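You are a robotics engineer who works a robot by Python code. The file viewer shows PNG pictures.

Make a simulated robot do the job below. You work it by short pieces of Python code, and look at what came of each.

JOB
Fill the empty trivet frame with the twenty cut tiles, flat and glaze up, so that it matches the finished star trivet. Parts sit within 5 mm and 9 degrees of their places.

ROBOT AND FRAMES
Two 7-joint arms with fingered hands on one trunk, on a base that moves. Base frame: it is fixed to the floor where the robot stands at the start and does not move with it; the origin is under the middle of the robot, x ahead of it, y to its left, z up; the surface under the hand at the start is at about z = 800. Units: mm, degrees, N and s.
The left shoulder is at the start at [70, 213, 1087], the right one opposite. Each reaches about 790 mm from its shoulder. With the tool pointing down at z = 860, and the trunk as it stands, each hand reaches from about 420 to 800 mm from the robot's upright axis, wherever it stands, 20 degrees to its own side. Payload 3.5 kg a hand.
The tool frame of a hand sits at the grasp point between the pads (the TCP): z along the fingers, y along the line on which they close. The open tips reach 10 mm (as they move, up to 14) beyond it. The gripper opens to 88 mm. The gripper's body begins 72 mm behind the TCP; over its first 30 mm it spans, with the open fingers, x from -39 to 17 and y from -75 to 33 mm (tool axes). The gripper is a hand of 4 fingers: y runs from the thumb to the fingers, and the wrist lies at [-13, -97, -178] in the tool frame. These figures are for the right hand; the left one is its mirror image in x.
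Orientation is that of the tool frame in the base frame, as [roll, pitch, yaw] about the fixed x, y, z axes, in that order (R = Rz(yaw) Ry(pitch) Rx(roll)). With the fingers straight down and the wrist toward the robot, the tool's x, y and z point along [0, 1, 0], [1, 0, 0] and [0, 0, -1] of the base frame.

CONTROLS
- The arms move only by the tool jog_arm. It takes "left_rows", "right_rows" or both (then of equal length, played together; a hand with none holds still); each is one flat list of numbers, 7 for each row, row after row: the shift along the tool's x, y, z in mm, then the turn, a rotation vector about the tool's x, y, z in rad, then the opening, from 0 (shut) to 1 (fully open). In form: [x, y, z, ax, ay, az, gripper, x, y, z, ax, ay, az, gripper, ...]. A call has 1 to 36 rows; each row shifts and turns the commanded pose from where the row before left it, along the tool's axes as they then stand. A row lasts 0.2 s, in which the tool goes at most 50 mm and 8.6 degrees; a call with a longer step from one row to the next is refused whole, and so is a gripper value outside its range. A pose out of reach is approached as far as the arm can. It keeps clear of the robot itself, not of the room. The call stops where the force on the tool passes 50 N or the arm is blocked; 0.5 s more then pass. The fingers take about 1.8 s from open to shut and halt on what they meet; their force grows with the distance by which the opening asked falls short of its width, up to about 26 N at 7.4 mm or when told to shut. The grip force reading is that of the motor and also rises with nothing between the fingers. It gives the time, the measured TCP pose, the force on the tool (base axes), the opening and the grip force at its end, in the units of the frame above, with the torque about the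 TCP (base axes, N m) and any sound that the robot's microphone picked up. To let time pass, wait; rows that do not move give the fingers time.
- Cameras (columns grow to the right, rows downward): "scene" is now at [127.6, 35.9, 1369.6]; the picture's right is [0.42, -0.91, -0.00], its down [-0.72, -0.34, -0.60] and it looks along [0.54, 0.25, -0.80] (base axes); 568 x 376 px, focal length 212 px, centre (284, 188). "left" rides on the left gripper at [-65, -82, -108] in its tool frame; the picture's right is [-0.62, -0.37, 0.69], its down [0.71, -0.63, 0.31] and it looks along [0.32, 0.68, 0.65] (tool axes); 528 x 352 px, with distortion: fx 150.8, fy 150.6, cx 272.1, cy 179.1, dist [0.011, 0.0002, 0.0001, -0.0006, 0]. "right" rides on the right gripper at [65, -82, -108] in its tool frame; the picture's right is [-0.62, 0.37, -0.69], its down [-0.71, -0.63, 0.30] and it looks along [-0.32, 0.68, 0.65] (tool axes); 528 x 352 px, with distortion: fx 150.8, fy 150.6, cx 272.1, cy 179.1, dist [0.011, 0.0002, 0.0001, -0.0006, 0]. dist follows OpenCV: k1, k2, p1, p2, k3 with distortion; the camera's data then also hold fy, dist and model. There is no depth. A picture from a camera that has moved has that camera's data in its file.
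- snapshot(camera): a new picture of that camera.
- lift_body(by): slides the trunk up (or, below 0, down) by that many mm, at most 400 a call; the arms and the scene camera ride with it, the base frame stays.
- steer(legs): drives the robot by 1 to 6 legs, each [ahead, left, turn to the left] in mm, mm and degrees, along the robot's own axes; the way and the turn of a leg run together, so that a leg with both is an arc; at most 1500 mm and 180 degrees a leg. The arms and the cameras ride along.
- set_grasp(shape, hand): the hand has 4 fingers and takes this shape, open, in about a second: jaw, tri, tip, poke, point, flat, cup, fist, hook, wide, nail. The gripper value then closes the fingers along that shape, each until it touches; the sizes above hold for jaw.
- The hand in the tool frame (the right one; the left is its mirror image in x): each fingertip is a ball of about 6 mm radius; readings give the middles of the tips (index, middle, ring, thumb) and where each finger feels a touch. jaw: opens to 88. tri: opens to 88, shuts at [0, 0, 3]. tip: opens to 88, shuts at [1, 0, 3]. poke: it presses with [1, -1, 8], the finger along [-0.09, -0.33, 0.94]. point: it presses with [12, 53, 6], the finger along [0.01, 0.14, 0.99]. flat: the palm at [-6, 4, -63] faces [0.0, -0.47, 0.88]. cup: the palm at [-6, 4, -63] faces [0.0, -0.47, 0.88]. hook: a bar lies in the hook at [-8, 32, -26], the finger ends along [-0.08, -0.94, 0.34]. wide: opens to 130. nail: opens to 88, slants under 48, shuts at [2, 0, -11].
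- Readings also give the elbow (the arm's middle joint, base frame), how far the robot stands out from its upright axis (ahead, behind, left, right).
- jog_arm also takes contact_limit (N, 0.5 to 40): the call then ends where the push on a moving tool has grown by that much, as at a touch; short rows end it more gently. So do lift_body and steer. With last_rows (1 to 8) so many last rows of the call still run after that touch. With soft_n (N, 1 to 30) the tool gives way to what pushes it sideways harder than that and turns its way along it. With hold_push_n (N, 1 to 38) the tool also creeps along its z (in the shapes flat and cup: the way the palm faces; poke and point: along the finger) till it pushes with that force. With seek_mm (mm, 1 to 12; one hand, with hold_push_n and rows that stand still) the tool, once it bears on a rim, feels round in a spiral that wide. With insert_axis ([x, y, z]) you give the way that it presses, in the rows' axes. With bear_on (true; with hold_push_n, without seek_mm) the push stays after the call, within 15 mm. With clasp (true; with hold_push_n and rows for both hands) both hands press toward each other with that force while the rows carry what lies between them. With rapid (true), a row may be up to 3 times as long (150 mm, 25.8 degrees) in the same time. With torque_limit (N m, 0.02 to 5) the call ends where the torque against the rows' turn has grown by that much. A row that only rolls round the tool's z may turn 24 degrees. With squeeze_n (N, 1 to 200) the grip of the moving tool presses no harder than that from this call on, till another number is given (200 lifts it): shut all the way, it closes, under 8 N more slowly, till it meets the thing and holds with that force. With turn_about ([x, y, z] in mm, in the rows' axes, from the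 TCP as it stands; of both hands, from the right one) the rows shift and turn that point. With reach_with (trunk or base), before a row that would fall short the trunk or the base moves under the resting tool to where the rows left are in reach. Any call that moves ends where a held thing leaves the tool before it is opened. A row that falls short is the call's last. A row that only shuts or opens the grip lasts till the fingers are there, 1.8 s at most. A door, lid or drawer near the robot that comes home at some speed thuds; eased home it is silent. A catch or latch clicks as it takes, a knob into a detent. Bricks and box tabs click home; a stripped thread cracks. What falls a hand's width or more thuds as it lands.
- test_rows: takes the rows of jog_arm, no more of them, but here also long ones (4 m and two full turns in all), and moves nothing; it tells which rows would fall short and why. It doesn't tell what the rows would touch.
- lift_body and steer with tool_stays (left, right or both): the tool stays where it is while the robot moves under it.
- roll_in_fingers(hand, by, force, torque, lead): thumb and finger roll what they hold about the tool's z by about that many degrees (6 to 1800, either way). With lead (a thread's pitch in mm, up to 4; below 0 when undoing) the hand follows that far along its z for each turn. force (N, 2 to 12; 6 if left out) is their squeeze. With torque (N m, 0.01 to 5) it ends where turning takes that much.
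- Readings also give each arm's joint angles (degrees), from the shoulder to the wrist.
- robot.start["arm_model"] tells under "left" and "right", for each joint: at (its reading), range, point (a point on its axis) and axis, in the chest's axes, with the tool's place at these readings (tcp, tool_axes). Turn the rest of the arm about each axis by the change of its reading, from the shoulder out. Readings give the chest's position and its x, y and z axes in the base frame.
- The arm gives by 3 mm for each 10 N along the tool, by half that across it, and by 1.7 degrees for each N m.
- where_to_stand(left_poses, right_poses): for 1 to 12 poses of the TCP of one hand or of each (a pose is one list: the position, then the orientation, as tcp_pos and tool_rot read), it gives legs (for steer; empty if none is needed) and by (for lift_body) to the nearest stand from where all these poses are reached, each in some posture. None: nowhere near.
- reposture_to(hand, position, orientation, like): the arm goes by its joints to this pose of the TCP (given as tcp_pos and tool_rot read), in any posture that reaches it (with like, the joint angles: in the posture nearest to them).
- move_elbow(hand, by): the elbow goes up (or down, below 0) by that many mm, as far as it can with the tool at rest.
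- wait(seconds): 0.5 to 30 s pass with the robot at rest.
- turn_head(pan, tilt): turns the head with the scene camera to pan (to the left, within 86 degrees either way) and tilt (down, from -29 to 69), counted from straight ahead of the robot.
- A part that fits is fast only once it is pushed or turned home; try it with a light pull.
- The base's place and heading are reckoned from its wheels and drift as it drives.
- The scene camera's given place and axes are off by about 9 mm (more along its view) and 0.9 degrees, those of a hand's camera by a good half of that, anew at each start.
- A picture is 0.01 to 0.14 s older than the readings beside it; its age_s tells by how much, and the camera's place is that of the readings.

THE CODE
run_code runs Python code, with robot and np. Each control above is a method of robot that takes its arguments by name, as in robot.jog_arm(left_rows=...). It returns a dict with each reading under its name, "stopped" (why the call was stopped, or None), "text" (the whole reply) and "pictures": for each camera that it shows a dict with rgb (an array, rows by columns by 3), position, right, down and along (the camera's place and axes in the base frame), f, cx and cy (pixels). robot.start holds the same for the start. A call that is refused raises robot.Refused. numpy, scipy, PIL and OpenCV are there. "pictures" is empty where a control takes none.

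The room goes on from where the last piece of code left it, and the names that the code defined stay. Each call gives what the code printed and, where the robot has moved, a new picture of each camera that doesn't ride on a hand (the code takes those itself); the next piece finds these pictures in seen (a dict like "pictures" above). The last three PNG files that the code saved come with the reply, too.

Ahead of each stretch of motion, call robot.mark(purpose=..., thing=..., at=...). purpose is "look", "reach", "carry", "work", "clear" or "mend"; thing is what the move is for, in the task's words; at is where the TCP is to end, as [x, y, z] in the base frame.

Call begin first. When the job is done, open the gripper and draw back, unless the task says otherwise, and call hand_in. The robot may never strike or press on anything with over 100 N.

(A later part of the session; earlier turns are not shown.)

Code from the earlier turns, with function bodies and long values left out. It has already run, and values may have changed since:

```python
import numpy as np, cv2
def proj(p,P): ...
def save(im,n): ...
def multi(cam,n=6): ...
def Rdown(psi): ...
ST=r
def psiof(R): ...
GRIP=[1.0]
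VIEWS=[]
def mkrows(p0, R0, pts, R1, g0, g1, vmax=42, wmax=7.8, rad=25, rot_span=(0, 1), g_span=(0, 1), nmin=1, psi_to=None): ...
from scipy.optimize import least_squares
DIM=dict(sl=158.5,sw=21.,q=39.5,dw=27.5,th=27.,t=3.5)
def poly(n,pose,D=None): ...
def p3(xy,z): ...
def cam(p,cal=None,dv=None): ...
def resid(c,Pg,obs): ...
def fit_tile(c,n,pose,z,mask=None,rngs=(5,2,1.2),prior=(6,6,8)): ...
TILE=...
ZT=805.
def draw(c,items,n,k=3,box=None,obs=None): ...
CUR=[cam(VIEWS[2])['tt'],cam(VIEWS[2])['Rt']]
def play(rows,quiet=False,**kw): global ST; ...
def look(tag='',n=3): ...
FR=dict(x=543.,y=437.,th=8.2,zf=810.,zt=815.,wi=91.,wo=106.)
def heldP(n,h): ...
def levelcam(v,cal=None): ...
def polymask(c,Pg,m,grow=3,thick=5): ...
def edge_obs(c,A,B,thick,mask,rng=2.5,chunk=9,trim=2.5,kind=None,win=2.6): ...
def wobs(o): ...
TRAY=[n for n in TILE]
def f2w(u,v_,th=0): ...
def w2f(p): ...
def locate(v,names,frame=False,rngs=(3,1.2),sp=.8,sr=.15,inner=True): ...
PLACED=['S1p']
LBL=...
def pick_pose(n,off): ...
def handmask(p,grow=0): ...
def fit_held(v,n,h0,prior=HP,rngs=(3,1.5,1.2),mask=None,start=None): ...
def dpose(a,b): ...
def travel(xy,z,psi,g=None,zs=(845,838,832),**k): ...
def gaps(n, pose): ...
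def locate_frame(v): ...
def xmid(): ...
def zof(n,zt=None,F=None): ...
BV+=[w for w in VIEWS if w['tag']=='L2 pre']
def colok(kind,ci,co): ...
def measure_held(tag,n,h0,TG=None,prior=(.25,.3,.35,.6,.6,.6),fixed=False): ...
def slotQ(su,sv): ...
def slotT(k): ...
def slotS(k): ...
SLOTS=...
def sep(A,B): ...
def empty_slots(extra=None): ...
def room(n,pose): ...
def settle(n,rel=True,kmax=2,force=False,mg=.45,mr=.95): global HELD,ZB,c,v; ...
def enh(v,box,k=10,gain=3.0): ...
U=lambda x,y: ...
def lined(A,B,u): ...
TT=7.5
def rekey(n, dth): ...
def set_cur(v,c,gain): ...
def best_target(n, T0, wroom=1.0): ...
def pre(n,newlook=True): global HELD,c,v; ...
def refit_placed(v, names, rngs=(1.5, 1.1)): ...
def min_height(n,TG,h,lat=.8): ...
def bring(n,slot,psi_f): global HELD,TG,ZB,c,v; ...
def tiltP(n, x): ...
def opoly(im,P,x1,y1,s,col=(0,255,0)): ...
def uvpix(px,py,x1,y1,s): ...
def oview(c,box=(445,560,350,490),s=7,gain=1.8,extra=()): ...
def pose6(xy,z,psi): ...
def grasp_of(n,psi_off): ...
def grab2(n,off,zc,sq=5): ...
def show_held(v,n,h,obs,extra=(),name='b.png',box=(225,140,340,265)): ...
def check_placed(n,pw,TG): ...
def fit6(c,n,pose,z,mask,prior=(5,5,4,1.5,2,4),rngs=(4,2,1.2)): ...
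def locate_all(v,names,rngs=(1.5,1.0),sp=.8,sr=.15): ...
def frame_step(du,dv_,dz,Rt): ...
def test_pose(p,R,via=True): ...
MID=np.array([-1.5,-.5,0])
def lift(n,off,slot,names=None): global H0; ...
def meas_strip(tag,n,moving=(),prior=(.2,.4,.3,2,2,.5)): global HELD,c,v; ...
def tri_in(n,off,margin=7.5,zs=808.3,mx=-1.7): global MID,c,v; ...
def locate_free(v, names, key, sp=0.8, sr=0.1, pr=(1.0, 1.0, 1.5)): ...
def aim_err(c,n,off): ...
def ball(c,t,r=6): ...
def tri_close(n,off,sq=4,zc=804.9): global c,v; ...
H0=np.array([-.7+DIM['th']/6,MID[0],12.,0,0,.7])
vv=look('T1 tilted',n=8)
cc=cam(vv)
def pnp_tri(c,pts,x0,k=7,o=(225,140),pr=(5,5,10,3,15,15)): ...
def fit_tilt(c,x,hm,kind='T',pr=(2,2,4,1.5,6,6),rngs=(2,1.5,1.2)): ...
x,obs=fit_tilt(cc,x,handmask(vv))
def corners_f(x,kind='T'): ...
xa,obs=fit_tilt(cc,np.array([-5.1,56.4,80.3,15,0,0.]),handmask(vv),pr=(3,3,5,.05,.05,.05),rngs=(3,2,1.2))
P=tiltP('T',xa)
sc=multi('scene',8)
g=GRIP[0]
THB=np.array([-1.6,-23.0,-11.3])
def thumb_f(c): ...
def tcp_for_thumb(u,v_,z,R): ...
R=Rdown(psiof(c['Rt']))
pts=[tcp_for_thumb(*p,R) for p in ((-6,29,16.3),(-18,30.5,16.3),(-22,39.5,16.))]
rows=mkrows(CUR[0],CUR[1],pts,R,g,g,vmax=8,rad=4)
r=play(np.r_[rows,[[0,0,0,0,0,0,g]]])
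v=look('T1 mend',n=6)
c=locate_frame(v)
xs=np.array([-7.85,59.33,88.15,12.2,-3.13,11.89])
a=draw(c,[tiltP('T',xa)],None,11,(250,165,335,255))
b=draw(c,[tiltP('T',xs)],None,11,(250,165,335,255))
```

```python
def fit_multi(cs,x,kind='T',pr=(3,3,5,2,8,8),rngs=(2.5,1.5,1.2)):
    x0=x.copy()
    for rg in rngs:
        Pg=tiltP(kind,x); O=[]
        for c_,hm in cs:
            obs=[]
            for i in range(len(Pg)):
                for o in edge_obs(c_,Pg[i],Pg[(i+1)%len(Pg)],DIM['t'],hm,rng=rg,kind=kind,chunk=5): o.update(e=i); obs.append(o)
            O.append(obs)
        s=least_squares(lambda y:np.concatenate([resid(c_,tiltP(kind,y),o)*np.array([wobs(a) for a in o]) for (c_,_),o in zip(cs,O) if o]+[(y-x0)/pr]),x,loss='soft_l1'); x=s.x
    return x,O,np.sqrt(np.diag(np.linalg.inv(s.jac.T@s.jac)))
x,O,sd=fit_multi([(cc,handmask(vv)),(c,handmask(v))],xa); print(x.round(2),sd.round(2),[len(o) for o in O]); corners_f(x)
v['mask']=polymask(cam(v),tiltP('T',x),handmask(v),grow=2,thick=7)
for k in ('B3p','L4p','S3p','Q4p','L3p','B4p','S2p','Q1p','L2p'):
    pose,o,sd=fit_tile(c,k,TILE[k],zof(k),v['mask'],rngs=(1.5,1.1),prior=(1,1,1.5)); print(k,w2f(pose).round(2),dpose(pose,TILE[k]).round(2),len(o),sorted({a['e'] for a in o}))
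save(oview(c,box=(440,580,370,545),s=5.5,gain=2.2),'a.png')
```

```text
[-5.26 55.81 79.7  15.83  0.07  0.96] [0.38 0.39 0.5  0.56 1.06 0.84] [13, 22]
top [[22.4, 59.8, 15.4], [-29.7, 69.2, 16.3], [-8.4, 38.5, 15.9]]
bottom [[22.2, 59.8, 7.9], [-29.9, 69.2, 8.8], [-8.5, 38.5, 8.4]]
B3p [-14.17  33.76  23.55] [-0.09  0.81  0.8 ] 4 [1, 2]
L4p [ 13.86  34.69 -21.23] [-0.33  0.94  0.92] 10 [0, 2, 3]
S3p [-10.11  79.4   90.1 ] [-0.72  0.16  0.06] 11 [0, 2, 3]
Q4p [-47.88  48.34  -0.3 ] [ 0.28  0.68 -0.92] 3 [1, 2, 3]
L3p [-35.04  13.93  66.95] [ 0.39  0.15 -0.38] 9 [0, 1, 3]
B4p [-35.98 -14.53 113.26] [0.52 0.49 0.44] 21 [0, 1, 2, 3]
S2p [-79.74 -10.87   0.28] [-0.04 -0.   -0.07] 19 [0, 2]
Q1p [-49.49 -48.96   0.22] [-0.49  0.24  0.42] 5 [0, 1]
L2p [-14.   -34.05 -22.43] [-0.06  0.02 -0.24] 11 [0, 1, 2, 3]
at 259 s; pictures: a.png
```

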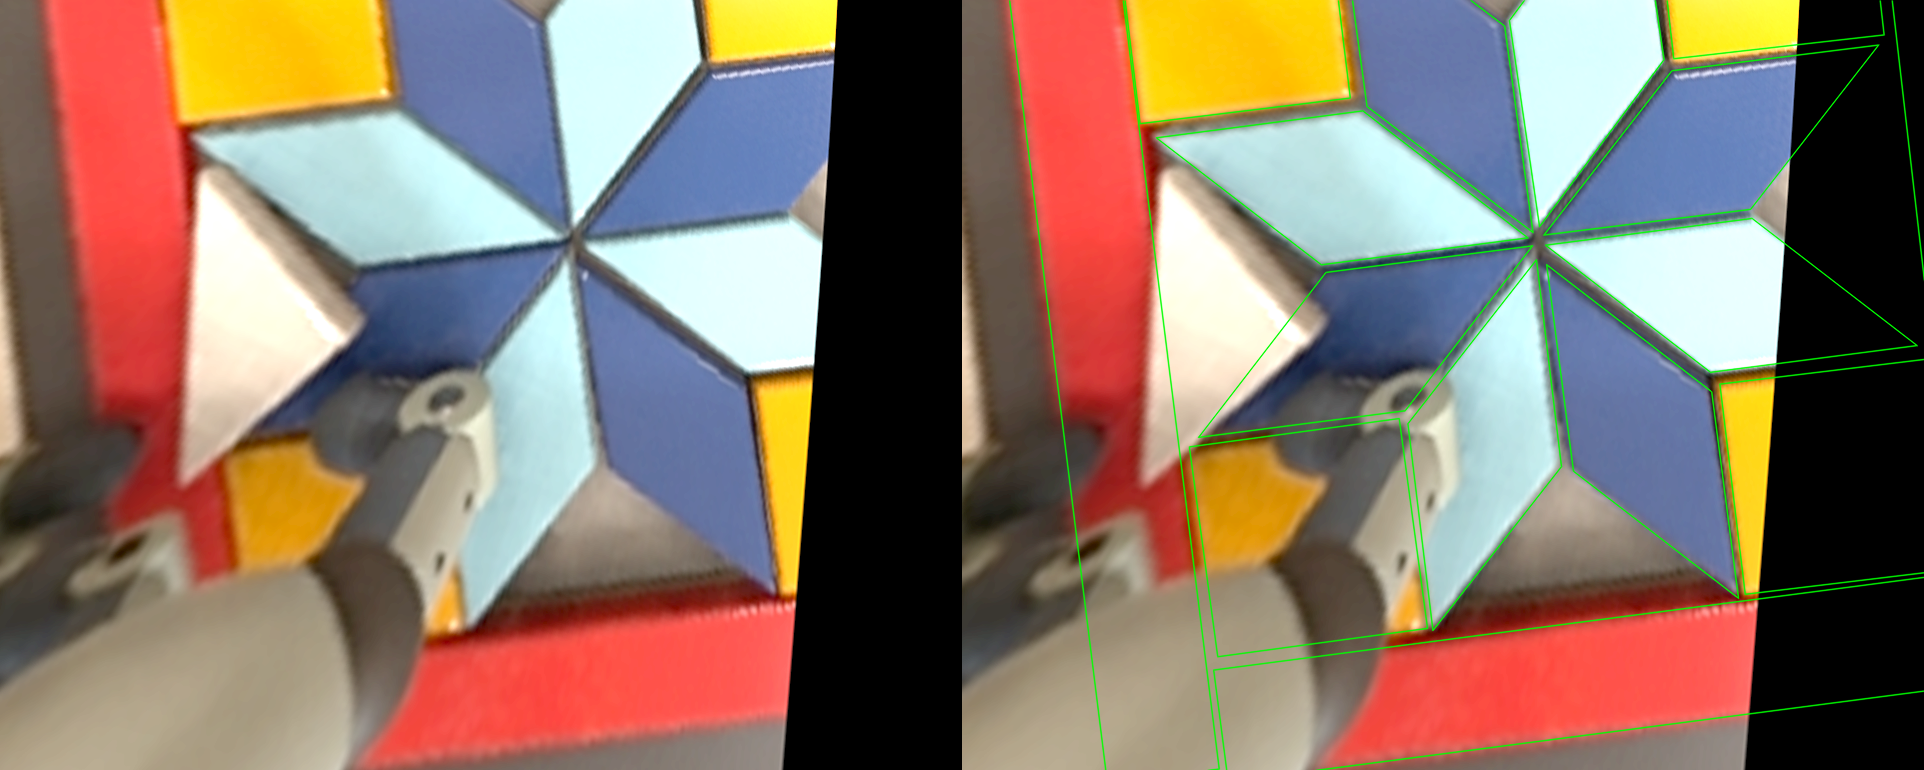

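```python
TILE['B4p']=f2w(-36.1,-14.6,113.2); TILE['L3p']=f2w(-35.15,13.9,67.05); TILE['Q1p']=f2w(-49.2,-49.1,0); TILE['S3p']=f2w(-9.8,79.3,90.07)
g=GRIP[0]; CUR[:]=[c['tt'],c['Rt']]; Rt=c['Rt']
rows=[frame_step(1.5,.6,1.,Rt)+[0,0,0,g],frame_step(2.6,1.,0,Rt)+[0,0,0,g],frame_step(2.,.8,0,Rt)+[0,0,0,g],frame_step(2.,.8,0,Rt)+[0,0,0,g],[0,0,0,0,0,0,g]]
r=play(rows); print(r.get('left_touch'))
def see_loose(tag,x0,pr=(3,3,6,.6,3,3),rngs=(4,2.5,1.5,1.2)):
    global v,c
    v=look(tag,n=5); v['mask']=polymask(cam(v),tiltP('T',x0),handmask(v),grow=5,thick=7); c=locate_frame(v); CUR[:]=[c['tt'],c['Rt']]
    x,obs=fit_tilt(c,np.array(x0,float),handmask(v),pr=pr,rngs=rngs); print('thumb',thumb_f(c).round(1),'tile',x.round(2),len(obs),np.std(resid(c,tiltP('T',x),obs)).round(2) if obs else None); corners_f(x)
    a=draw(c,[tiltP('T',x)],None,11,(245,160,330,250),obs); b=draw(c,[],None,11,(245,160,330,250))
    save((255*(np.clip(np.hstack([a,b])*1.8,0,255)/255.)**.75).astype(np.uint8),'a.png'); return x
x=see_loose('T1 push1',[-3,57.5,84,15,0,0])
```

```text
t 259.8 stop None pos [510.8, 505.0, 818.8] rot [-179.9, 0.1, -170.2] F [-0.7, 0.6, -0.7] gap 33.2 gf 0.2 tips [-1.2, 23.2, -9.7] [-1.6, -22.7, -11.9]
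None
 loc T1 push1 dv [ 1.07 -0.51  0.1  -0.06 -0.2  -0.02] sd [0.05 0.08 0.07] rms 0.57 n 112 | tcp [510.36 503.13 817.85] psi 99.68 vs cmd [-0.81 -0.01  0.52]
thumb [-15.   42.3  16.8] tile [-3.27 57.78 82.69 15.25  0.86  1.81] 20 0.22
top [[24.1, 63.2, 14.5], [-28.4, 69.9, 16.2], [-5.5, 40.3, 15.1]]
bottom [[23.9, 63.3, 7.0], [-28.6, 70.0, 8.7], [-5.8, 40.4, 7.6]]
at 260 s; pictures: scene, a.png
```

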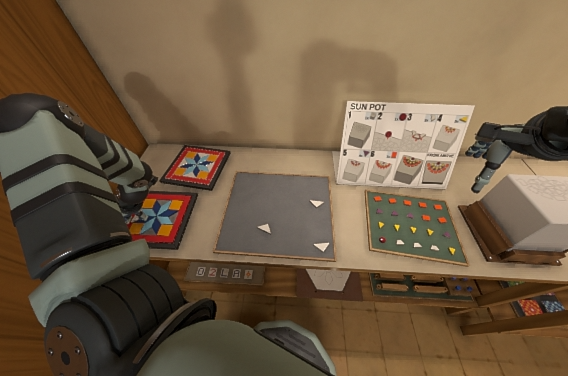

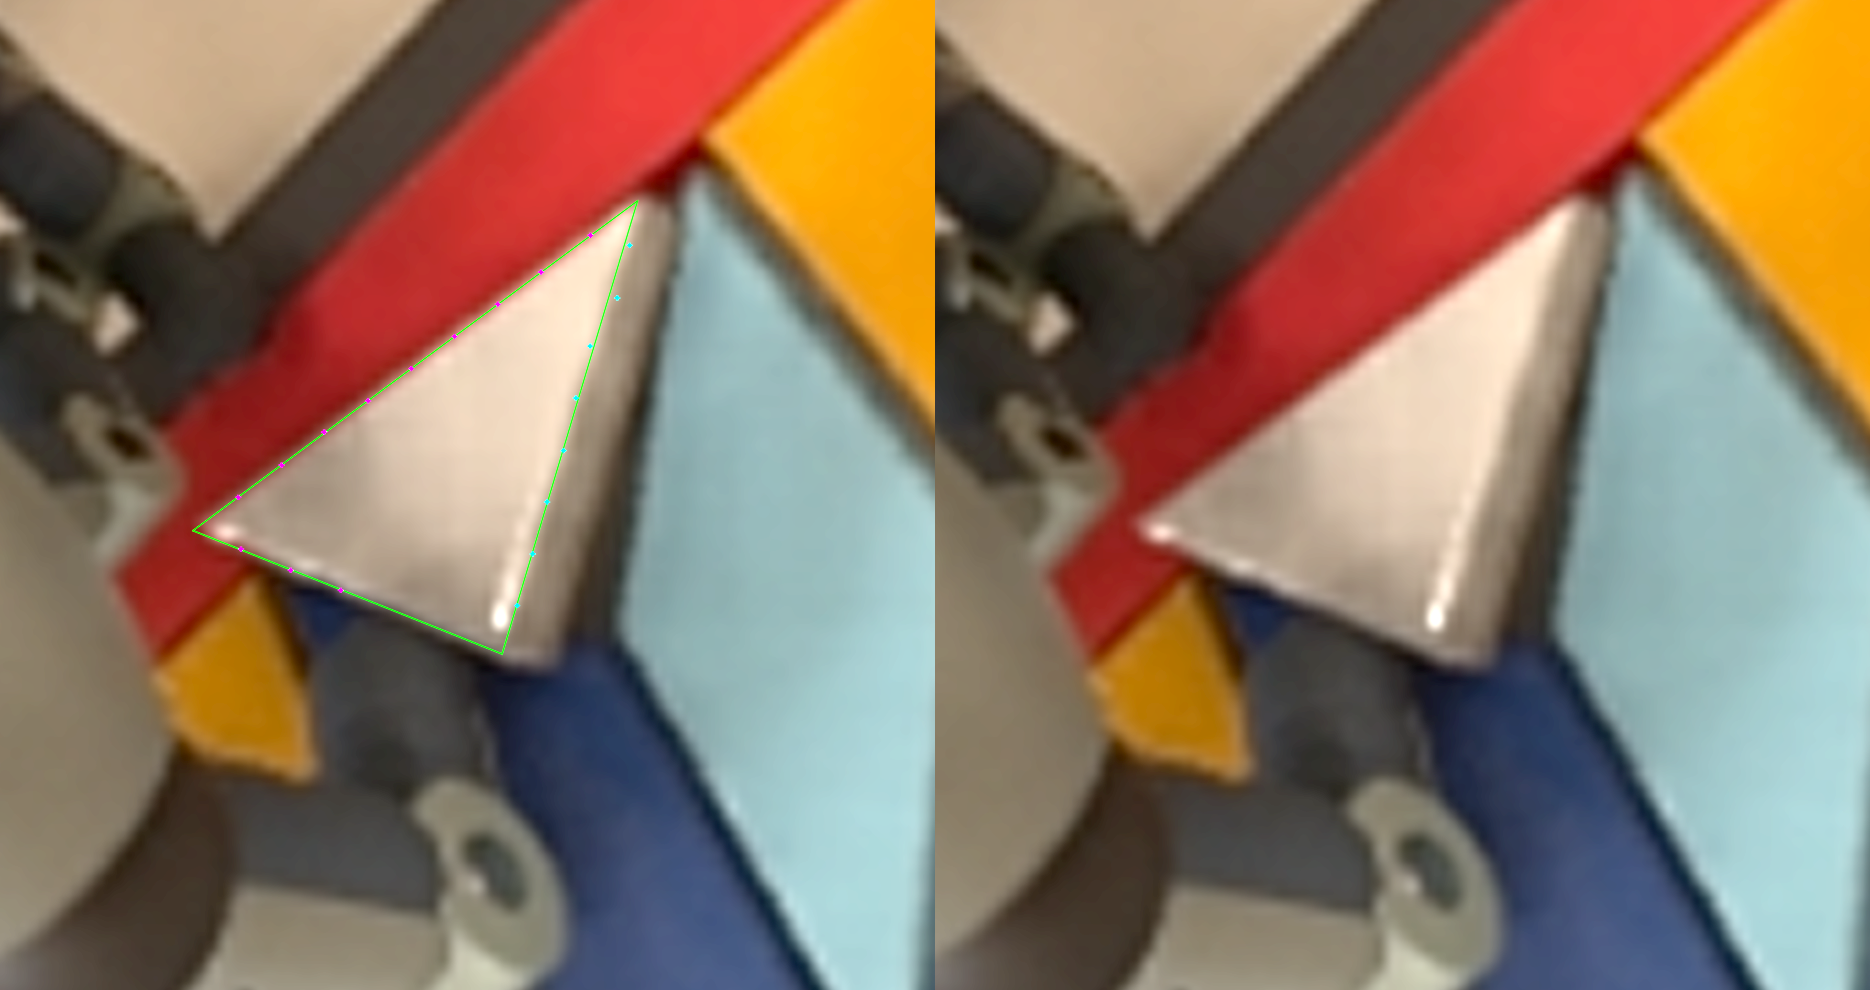

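```python
Rt=c['Rt']
r=play([frame_step(1.6,0,-.5,Rt)+[0,0,0,g],frame_step(1.5,0,0,Rt)+[0,0,0,g],frame_step(1.5,0,0,Rt)+[0,0,0,g],[0,0,0,0,0,0,g]]); print(r.get('left_touch'))
x=see_loose('T1 push2',[-.5,58.5,89,7.5,0,0],pr=(3,3,6,3,6,6))
```

```text
t 261.0 stop None pos [515.7, 505.9, 817.6] rot [-179.9, 0.1, -170.2] F [-0.5, -0.4, -0.1] gap 33.2 gf 0.0 tips [-1.2, 23.2, -9.7] [-1.6, -22.7, -11.9]
None
 loc T1 push2 dv [-0.32 -0.76  0.75  0.04 -0.09 -0.02] sd [0.05 0.08 0.06] rms 0.54 n 115 | tcp [515.76 504.05 817.15] psi 99.7 vs cmd [ 0.83  0.35 -0.2 ]
thumb [-9.5 42.5 16.1] tile [-3.61 60.9  87.01  6.35 -5.12 -2.83] 15 0.26
top [[23.3, 68.3, 7.0], [-29.5, 71.1, 4.2], [-4.6, 43.3, 7.9]]
bottom [[23.6, 67.6, -0.4], [-29.1, 70.4, -3.3], [-4.2, 42.7, 0.4]]
at 261 s; pictures: scene, a.png
```

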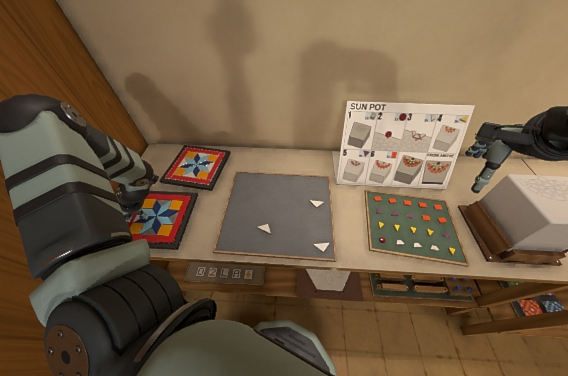

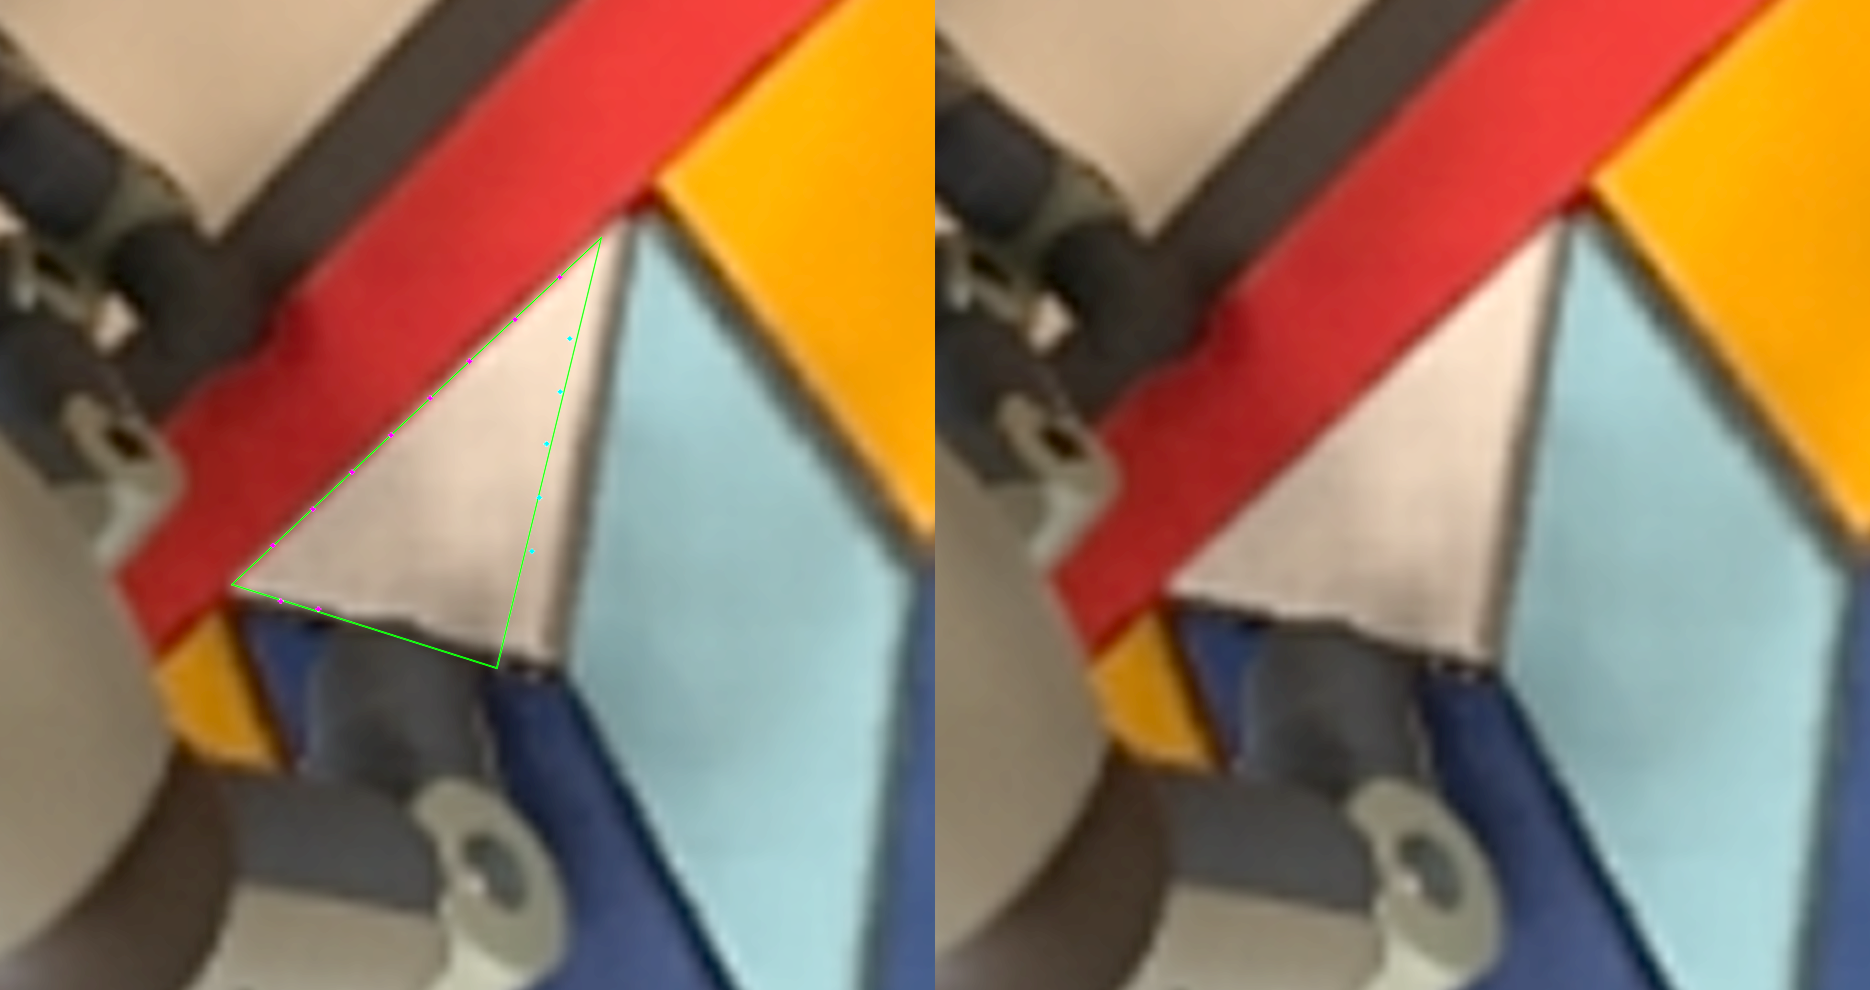

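```python
def fit_inlaid(c,n,pose,hm,rngs=(2.5,1.5,1.1),pr=(2,2,3)):
    # tile lying between neighbours: only a thin strip of its side shows
    p0=np.array(pose,float); pose=p0.copy()
    for rg in rngs:
        Pg=p3(poly(n,pose),zof('p')); obs=[]
        for i in range(len(Pg)):
            for o in edge_obs(c,Pg[i],Pg[(i+1)%len(Pg)],1.0,hm,rng=rg,kind=n[0],chunk=6,win=1.6): o.update(e=i); obs.append(o)
        if len(obs)<3: return pose,obs
        pose=least_squares(lambda x:np.r_[resid(c,p3(poly(n,x),zof('p')),obs)/.3,(x-p0)/pr],pose,loss='soft_l1').x
    return pose,obs
pose,obs=fit_inlaid(c,'T1',f2w(-.5,59,89),handmask(v)); print(w2f(pose).round(2),len(obs),np.std(resid(c,p3(poly('T1',pose),zof('p')),obs)).round(2),gaps('T1',pose))
TILE['T1p']=pose; PLACED.append('T1p')
save(oview(c,box=(485,575,460,545),s=11,gain=2.2),'a.png')
```

```text
[-1.41 59.42 89.31] 14 0.1 {'L4p': 2.8, 'B3p': 1.6, 'Q4p': 2.0, 'S3p': 0.5}
at 261 s; pictures: a.png
```

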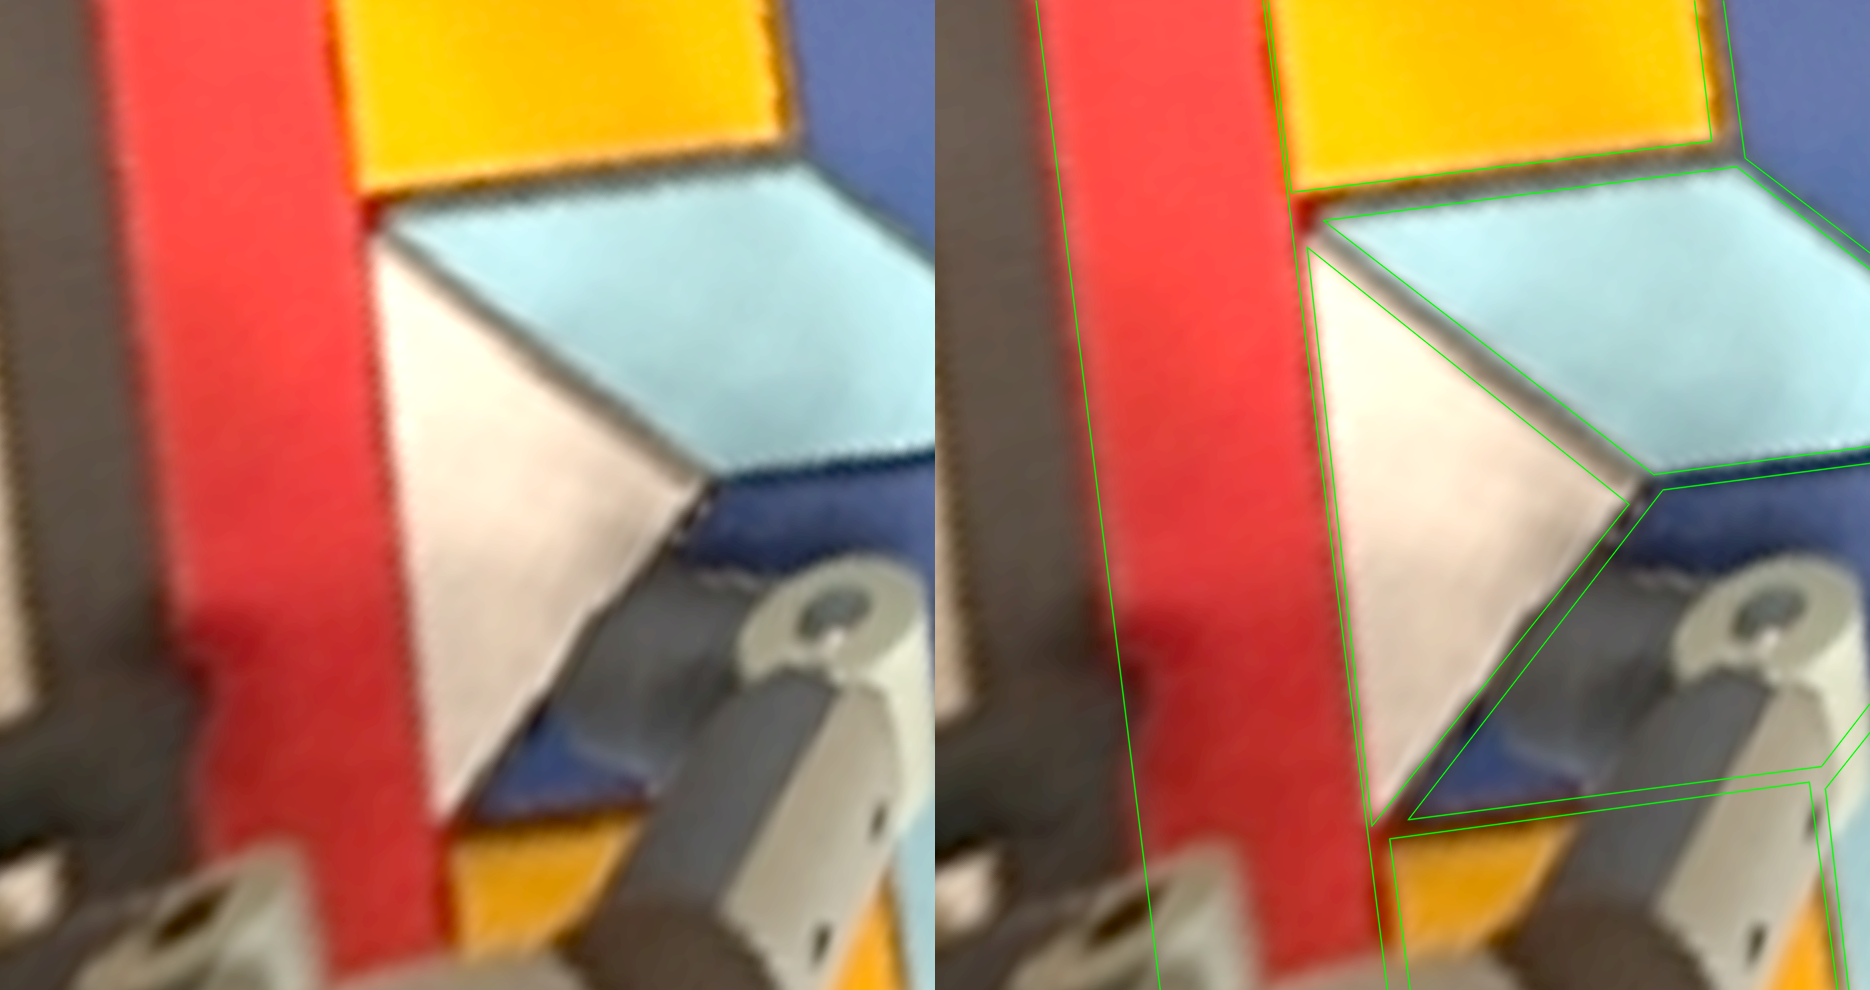

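```python
def ray_level(v,px,z):
    lc=levelcam(v)
    s=least_squares(lambda p:proj(lc,np.array([[p[0],p[1],z]]))[0]-px,[0,0]); return s.x
def thumb_edges(v,rows):
    im=v['rgb'].astype(float); out=[]
    for y in rows:
        p=im[y,266:296]; sig=p[:,2]-p[:,0]     # the pad is bluer than what lies round it
        xs=np.arange(266,296); f=np.interp(np.arange(266,295,.1),xs,sig); thr=(sig.max()+np.percentile(sig,25))/2
        k=np.argmax(f); a=k; b=k
        while a>0 and f[a]>thr: a-=1
        while b<len(f)-1 and f[b]>thr: b+=1
        out.append((y,round(266+a*.1,1),round(266+b*.1,1)))
    return out
for tag in ('T1 above','T1 shut','T1 lifted','L3 lifted','B4 lifted','L4 lifted','B3 lifted','L2 lifted'):
    ws=[w for w in VIEWS if w['tag']==tag]
    if not ws: continue
    w=ws[-1]; y=222 if tag=='T1 above' else 218
    e=thumb_edges(w,[y-1,y,y+1]); m=np.mean([(a+b)/2 for _,a,b in e])
    print(tag,round(w['gap'],1),e,ray_level(w,np.array([m,y]),11.3).round(2),w['tips'][3])
w=[w for w in VIEWS if w['tag']=='T1 lifted'][-1]; lc=levelcam(w)
for lat in (-1,-2,-3): print(lat,proj(lc,np.array([[-18.9,lat,11.3]])).round(2))
ims=[enh(w,(262,200,296,234),16,2.5) for w in [[w for w in VIEWS if w['tag']==t][-1] for t in ('T1 shut','T1 lifted','L3 lifted')]]
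for im in ims:
    for lat,col in ((-1.,(0,255,0)),(-2.5,(255,0,0))):
        P=np.array([-18.9,lat,11.3]); d=P-lc['position']; d/=np.linalg.norm(d); a=np.cross(d,[0,0,1]); a/=np.linalg.norm(a); b=np.cross(d,a)
        U=(proj(lc,np.array([P+6.4*(np.cos(t)*a+np.sin(t)*b) for t in np.linspace(0,6.283,30)]))-[262,200]+.5)*16-.5
        cv2.polylines(im,[(U*16).astype(np.int32)],True,col,1,cv2.LINE_AA,4)
save(np.hstack(ims),'a.png')
```

```text
T1 above 32.5 [(221, np.float64(273.4), np.float64(286.6)), (222, np.float64(273.1), np.float64(287.2)), (223, np.float64(272.9), np.float64(287.3))] [-21.87  -1.72] [ -1.5 -23.4 -11.1]
T1 shut 22.4 [(217, np.float64(271.4), np.float64(284.0)), (218, np.float64(271.0), np.float64(284.7)), (219, np.float64(270.9), np.float64(285.1))] [-17.31  -1.47] [ -0.8 -19.1 -12.7]
T1 lifted 22.2 [(217, np.float64(271.3), np.float64(285.1)), (218, np.float64(271.2), np.float64(285.3)), (219, np.float64(271.1), np.float64(285.2))] [-17.57  -1.8 ] [ -1.4 -18.3 -11.4]
L3 lifted 21.7 [(217, np.float64(267.6), np.float64(281.0)), (218, np.float64(269.9), np.float64(283.5)), (219, np.float64(270.9), np.float64(284.2))] [-16.07   0.13] [ -1.7 -18.9 -10.7]
B4 lifted 22.7 [(217, np.float64(266.0), np.float64(272.3)), (218, np.float64(266.0), np.float64(272.4)), (219, np.float64(266.0), np.float64(271.9))] [-10.47   7.3 ] [ -3.  -19.4 -11.3]
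L4 lifted 20.9 [(217, np.float64(273.4), np.float64(278.5)), (218, np.float64(273.9), np.float64(285.0)), (219, np.float64(277.1), np.float64(284.9))] [-18.01  -2.37] [ -0.9 -19.1 -11.7]
B3 lifted 21.7 [(217, np.float64(266.0), np.float64(273.3)), (218, np.float64(266.5), np.float64(281.4)), (219, np.float64(268.2), np.float64(284.3))] [-13.83   2.99] [ -2.  -19.5 -10.2]
L2 lifted 22.4 [(217, np.float64(266.0), np.float64(272.0)), (218, np.float64(266.0), np.float64(272.0)), (219, np.float64(266.0), np.float64(272.5))] [-10.46   7.32] [ -1.7 -19.  -11.5]
-1 [[278.22 219.76]]
-2 [[278.93 219.06]]
-3 [[279.65 218.36]]
at 261 s; pictures: a.png
```

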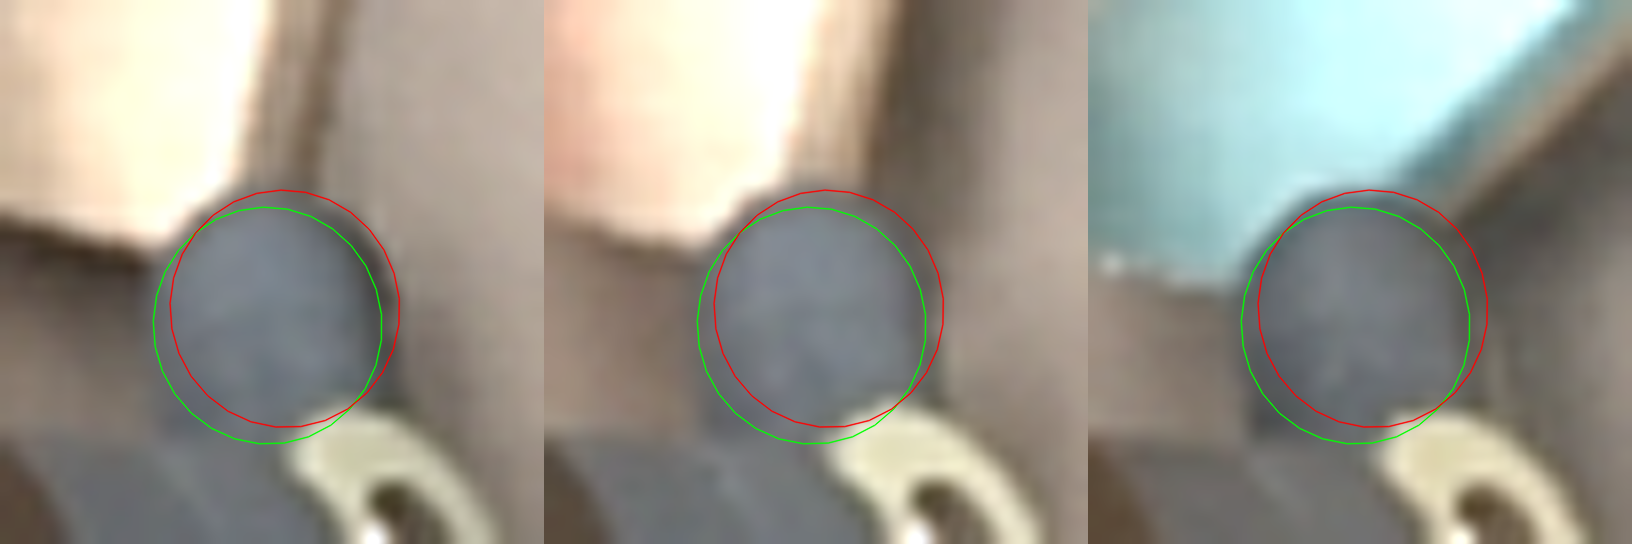

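```python
def tri_in(n,off,margin=8,zs=805.6,mx=-1.9,back=1.0):
    global MID,v,c
    MID=np.array([mx,-.8+(back if off==0 else -back),0])
    xy,psi,w=pick_pose(n,off)
    robot.mark(purpose='reach',thing=LBL[n[0]],at=[float(xy[0]),float(xy[1]),804.5])
    travel(xy,820,psi,g=(w+margin)/88,rot_span=(.06,.92),g_span=(.08,.6),vmax=46)
    for k in range(2):
        v=look(n+' above'); hm=handmask(v); v['dv']=np.zeros(6)
        c=locate(v,[n],rngs=(5,2,1.2),sp=.8,sr=.1); c=locate_free(v,TRAY,n); e=aim_err(c,n,off); xy,psi,w=pick_pose(n,off)
        if k==0:
            set_cur(v,c,.8); g=GRIP[0]
            rows=mkrows(CUR[0],CUR[1],[[xy[0],xy[1],814.],[xy[0],xy[1],zs]],Rdown(psi),g,g,vmax=5,rad=3,rot_span=(0,.5))
            r=play(np.r_[rows,[[0,0,0,0,0,0,g]]]); print(r.get('left_touch'))
    draw(c,[p3(poly(n,TILE[n]),ZT)],'a.png',10,(235,150,335,265))
    return e
robot.mark(purpose='clear',thing=LBL['T'],at=[float(c['tt'][0]),float(c['tt'][1]),845.])
e=tri_in('T2',0)
```

```text
t 264.9 stop None pos [686.9, -90.0, 817.1] rot [179.9, -0.2, 92.3] F [0.7, -0.7, -0.2] gap 34.2 gf 0.1 tips [-1.2, 23.2, -9.7] [-1.0, -23.9, -11.5]
  rows 17 ztr 845 bow 0 q [111.0, -5.8, 24.5, 92.1, 37.4, 15.2, 24.1] elbow [502.9, 21.7, 1246.3]
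 loc T2 above dv [ 0.06  0.54 -0.16 -0.01  0.01  0.  ] sd [0.43 0.41 0.56] rms 0.3 n 10 | tcp [687.6  -90.13 816.55] psi 2.16 vs cmd [ 3.92 -0.15 -3.45]
 free loc dv [ 0.08  0.27 -0.35 -0.01  0.01 -0.  ] sd [0.65 0.67 0.61] tcp [687.62 -90.39 816.36] {'T2': array([-0.12, -0.43,  0.15])}
 hand off aim (fwd,left) [ 4.07 -0.13] z 816.36 dpsi -0.16 fk z 817.1
t 266.7 stop None pos [682.9, -88.5, 806.4] rot [179.9, -0.2, 92.3] F [-0.5, -1.3, 0.2] gap 34.2 gf 0.1 tips [-1.2, 23.2, -9.7] [-1.0, -23.9, -11.5]
None
 loc T2 above dv [ 0.48 -0.49 -0.78  0.    0.01 -0.01] sd [0.54 0.45 0.62] rms 0.54 n 9 | tcp [682.79 -89.53 806.2 ] psi 2.39 vs cmd [-0.76  0.9   0.6 ]
 free loc dv [ 0.27 -0.14 -0.97 -0.01  0.01 -0.  ] sd [0.69 0.66 0.7 ] tcp [682.58 -89.18 806.02] {'T2': array([-0.42,  0.22,  0.31])}
 hand off aim (fwd,left) [-0.49  1.08] z 806.02 dpsi -0.23 fk z 806.4
at 267 s; pictures: scene, a.png
```

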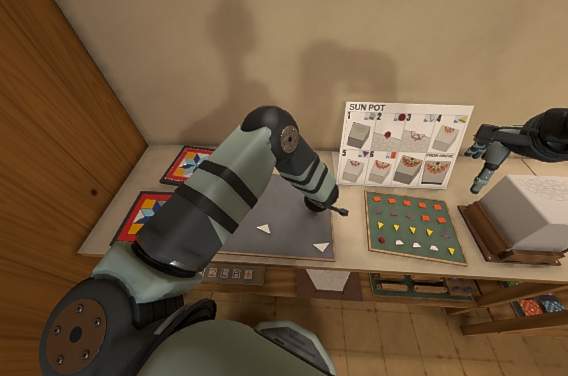

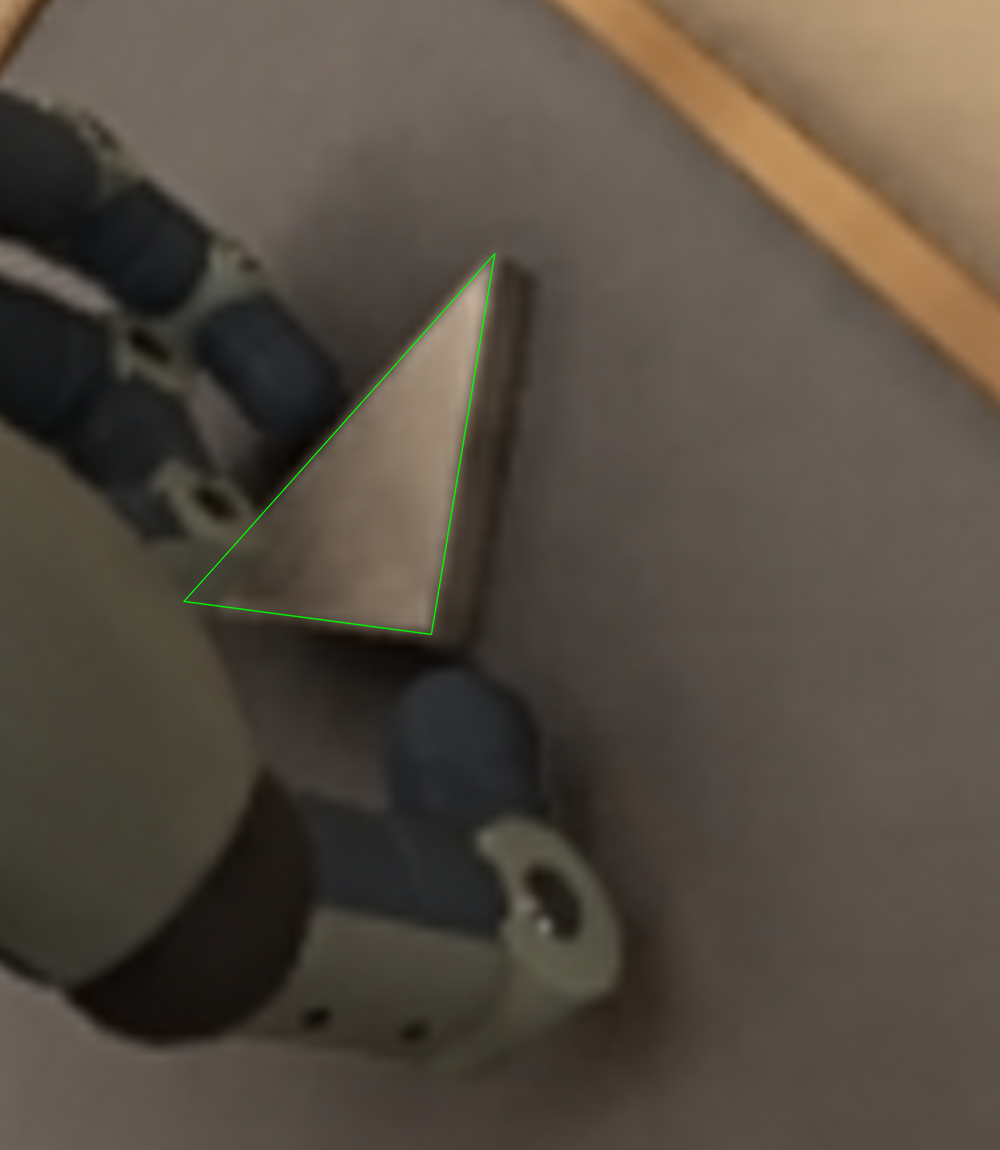

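```python
def tri_fix(n,off,e,zc=804.6,tol=.55,kmax=2):
    global v,c
    g=GRIP[0]
    for k in range(kmax):
        dz=c['tt'][2]-zc
        if abs(e[1])<tol and abs(dz)<.7 and k>0: break
        CUR[:]=[c['tt'],c['Rt']]
        r=play([[-e[1]*.9,-e[0]*.5 if abs(e[0])>1 else 0,dz,0,0,0,g],[0,0,0,0,0,0,g]]); print(r.get('left_touch'))
        v=look(n+' fix'); v['dv']=np.zeros(6); c=locate(v,[n],rngs=(3,1.2),sp=.8,sr=.1); e=aim_err(c,n,off)
        if abs(e[1])<tol and c['tt'][2]-zc<.7: break
    return e
def tri_shut(n,off,sq=3.5):
    global v,H0
    CUR[:]=[c['tt'],c['Rt']]
    r=play([[0,0,0,0,0,0,0]]*2,squeeze_n=sq); print('  touch',r.get('left_touch'))
    v=look(n+' shut'); s=np.cos(np.radians(off)); H0=np.array([-.7+s*DIM['th']/6,MID[0],ZT-c['tt'][2],-off,0,0])
    h,obs,sd=fit_held(v,n,H0,prior=(.5,3,.5,6,.3,.3),rngs=(4,2,1.5)); print(' on mat',h.round(2),len(obs),'apex',heldP(n,h)[2].round(2)); show_held(v,n,h,obs); return h
e=tri_fix('T2',0,e,kmax=1)
if abs(e[1])<.6 and c['tt'][2]<805.4: h=tri_shut('T2',0)
```

```text
t 267.1 stop None pos [684.3, -88.7, 804.3] rot [179.9, -0.2, 92.3] F [-0.2, 0.6, 0.4] gap 34.2 gf 0.0 tips [-1.2, 23.2, -9.7] [-1.0, -23.9, -11.5]
None
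 loc T2 fix dv [ 0.33  0.33  0.13 -0.    0.   -0.  ] sd [0.47 0.41 0.53] rms 0.38 n 9 | tcp [683.51 -89.13 804.15] psi 2.46 vs cmd [ 0.88  1.01 -0.44]
 hand off aim (fwd,left) [0.43 1.08] z 804.15 dpsi -0.17 fk z 804.3
at 267 s; pictures: scene
```

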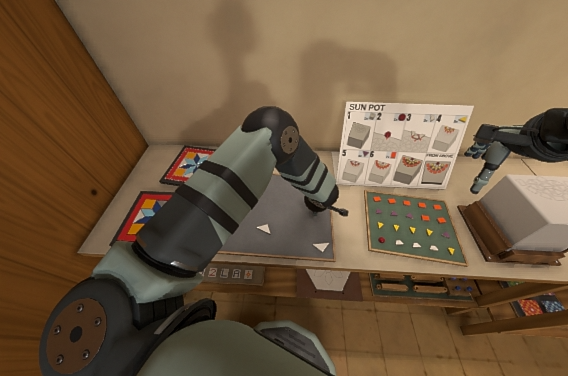

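```python
g=GRIP[0]; CUR[:]=[c['tt'],c['Rt']]
r=play([[-.8,-.3,0,0,0,0,g],[0,0,0,0,0,0,g]]); print(r.get('left_touch'))
v=look('T2 fix'); v['dv']=np.zeros(6); c=locate(v,['T2'],rngs=(3,1.2),sp=.8,sr=.1); e=aim_err(c,'T2',0)
def apex_at(v,n,off,zt):
    s=np.cos(np.radians(off)); H=np.array([s*DIM['th']/6,MID[0],ZT-zt,-off,0,0]); h,obs,sd=fit_held(v,n,H,prior=(4,3,.1,6,.2,.2),rngs=(4,2,1.5)); return h,heldP(n,h)[2]
h,ap=apex_at(v,'T2',0,ST['left_tcp_pos'][2]+.4); print(h.round(2),ap.round(2))
if -2.4<ap[1]<-1.1: h=tri_shut('T2',0)
```

```text
t 267.9 stop None pos [683.8, -90.4, 805.1] rot [179.9, -0.2, 92.3] F [0.1, 0.9, 0.0] gap 34.2 gf 0.1 tips [-1.2, 23.2, -9.7] [-1.0, -23.9, -11.5]
None
 loc T2 fix dv [ 0.19  0.45 -0.19 -0.01  0.01  0.  ] sd [0.47 0.43 0.55] rms 0.45 n 8 | tcp [682.32 -90.88 805.2 ] psi 2.34 vs cmd [-0.92 -0.94  1.05]
 hand off aim (fwd,left) [-0.83 -0.61] z 805.2 dpsi -0.3 fk z 805.1
[ 5.7  -1.06 10.63  0.57  0.04 -0.09] [-11.95  -1.24  10.6 ]
t 269.4 stop None pos [683.7, -90.4, 804.9] rot [179.9, -0.2, 92.3] F [-0.9, 1.2, 0.1] gap 22.2 gf 3.1 tips [-2.5, 17.7, -9.3] [-0.8, -19.3, -11.8]
  touch [[-1.0, 12.8, -10.2], None, None, [-0.7, -14.1, -10.4]]
 on mat [ 3.49 -1.33 11.19 -0.95  0.07 -0.07] 13 apex [-14.15  -1.03  11.16]
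at 269 s; pictures: scene, b.png
```

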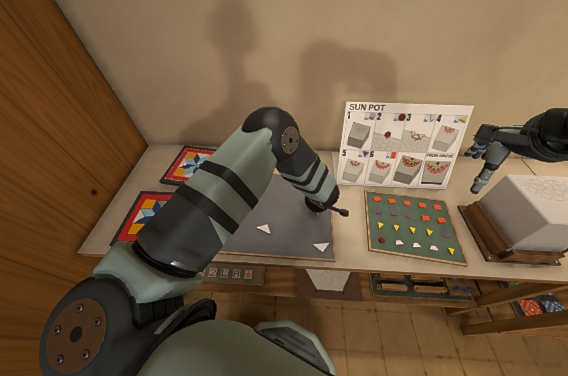

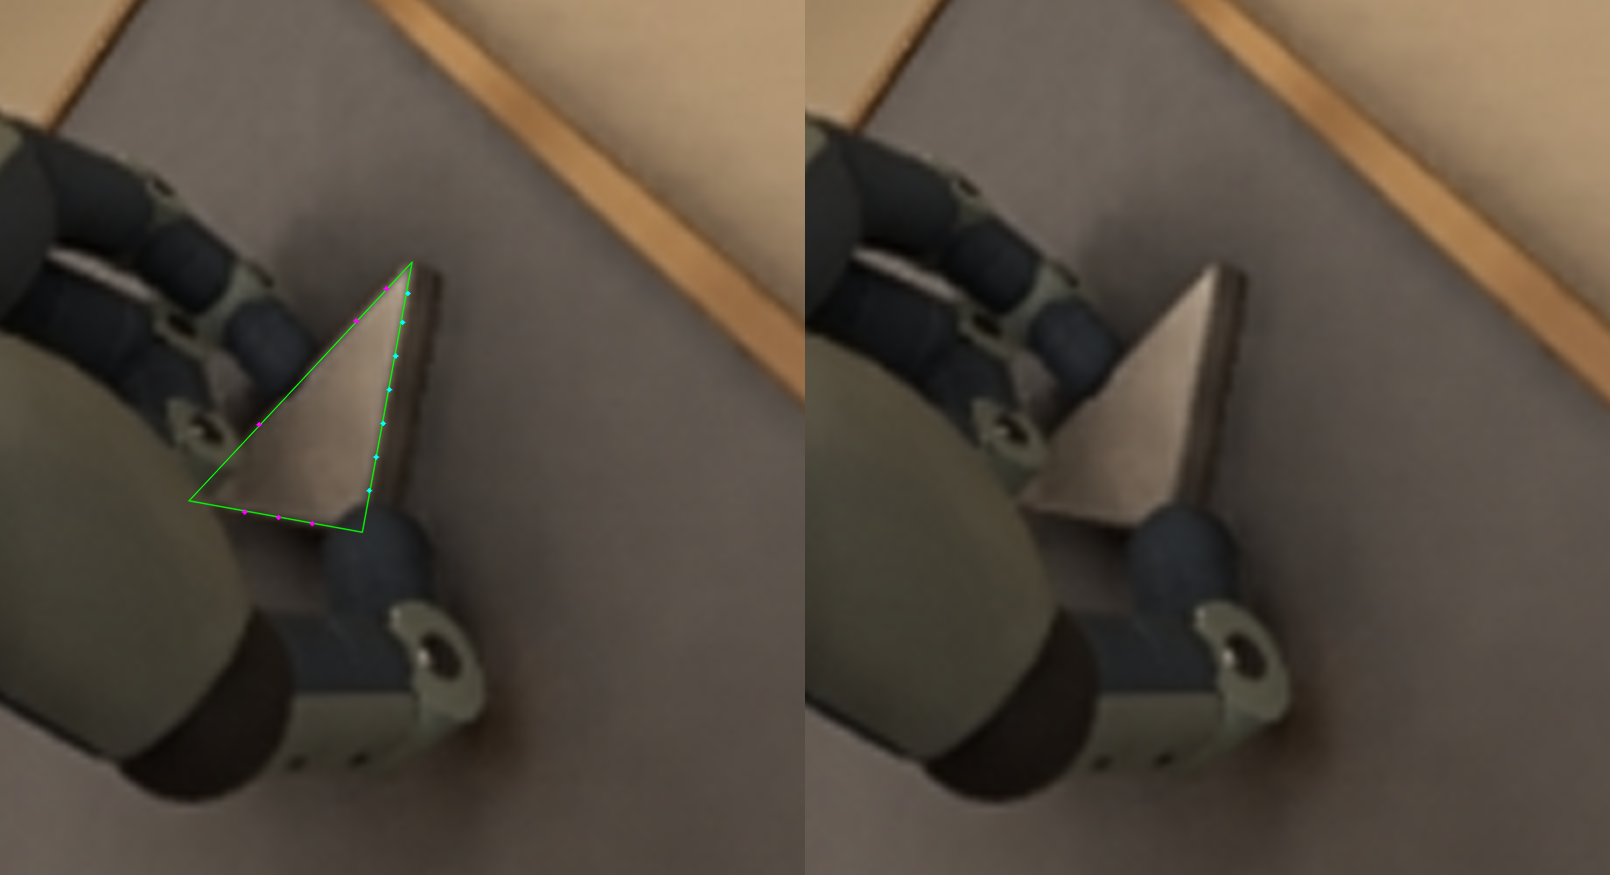

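```python
h_mat=h.copy()
v,c,HELD=lift('T2',0,f2w(*SLOTS['Tt0'])); print('apex',heldP('T2',HELD)[2].round(2))
if abs(HELD-h_mat)[:3].max()<1.0 and abs(HELD-h_mat)[3]<2 and abs(HELD[4:]).max()<3.5:
    HELD=(HELD+h_mat)/2; bring('T2',np.array([59.68,1.04,.55]),0); print('apex',heldP('T2',HELD)[2].round(2))
```

```text
t 270.4 stop None pos [681.7, -91.1, 820.4] rot [179.9, -0.2, 92.3] F [-0.6, 0.6, 0.7] gap 21.6 gf 3.4 tips [-2.2, 16.3, -10.4] [-2.0, -19.8, -11.6]
  touch [[-1.5, 13.5, -10.2], None, None, [0.2, -14.4, -11.0]]
 held [ 3.92 -1.59 10.27 -1.91  0.06  0.22] sd [0.34 0.39 0.52 1.49 1.18 1.21 0.06] 10
apex [-13.71  -1.    10.34]
 release height (6.9, 'index S1p') psi 9.060249089289798
t 274.0 stop None pos [589.3, 454.3, 819.1] rot [-179.7, -0.3, 99.2] F [0.3, -0.2, 0.2] gap 21.4 gf 3.2 tips [-2.2, 16.3, -10.4] [-2.0, -19.8, -11.6]
  rows 16 ztr 845 bow 0 q [147.5, 59.8, -51.7, 97.1, -24.7, 8.0, -45.5] elbow [395.6, 371.5, 1263.7]
  touch [[-0.9, 12.3, -8.7], None, None, [1.5, -14.2, -6.2]]
 lifted [ 3.71 -1.46 10.73 -1.43  0.06  0.08] 
 loose  [ 3.57 -0.63 10.4  -3.14 -0.07 -2.74] [0.44 0.44 0.57 1.02 1.06 1.44 0.15] 13 
 tight  [ 3.37 -1.18 10.81 -1.99  0.47 -0.45] 0.2
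 loc T2 pre dv [-0.75  0.94 -0.42 -0.02 -0.09 -0.21] sd [0.08 0.06 0.06] rms 0.9 n 103 | tcp [588.66 451.99 820.09] psi 9.07 vs cmd [-0.64 -2.31  0.99]
 in frame [57.57  4.21 -1.16] bottom over floor 10.5 off target [-2.11  3.17 -1.71]
apex [-14.03   0.34   9.56]
at 274 s; pictures: scene, a.png, b.png
```

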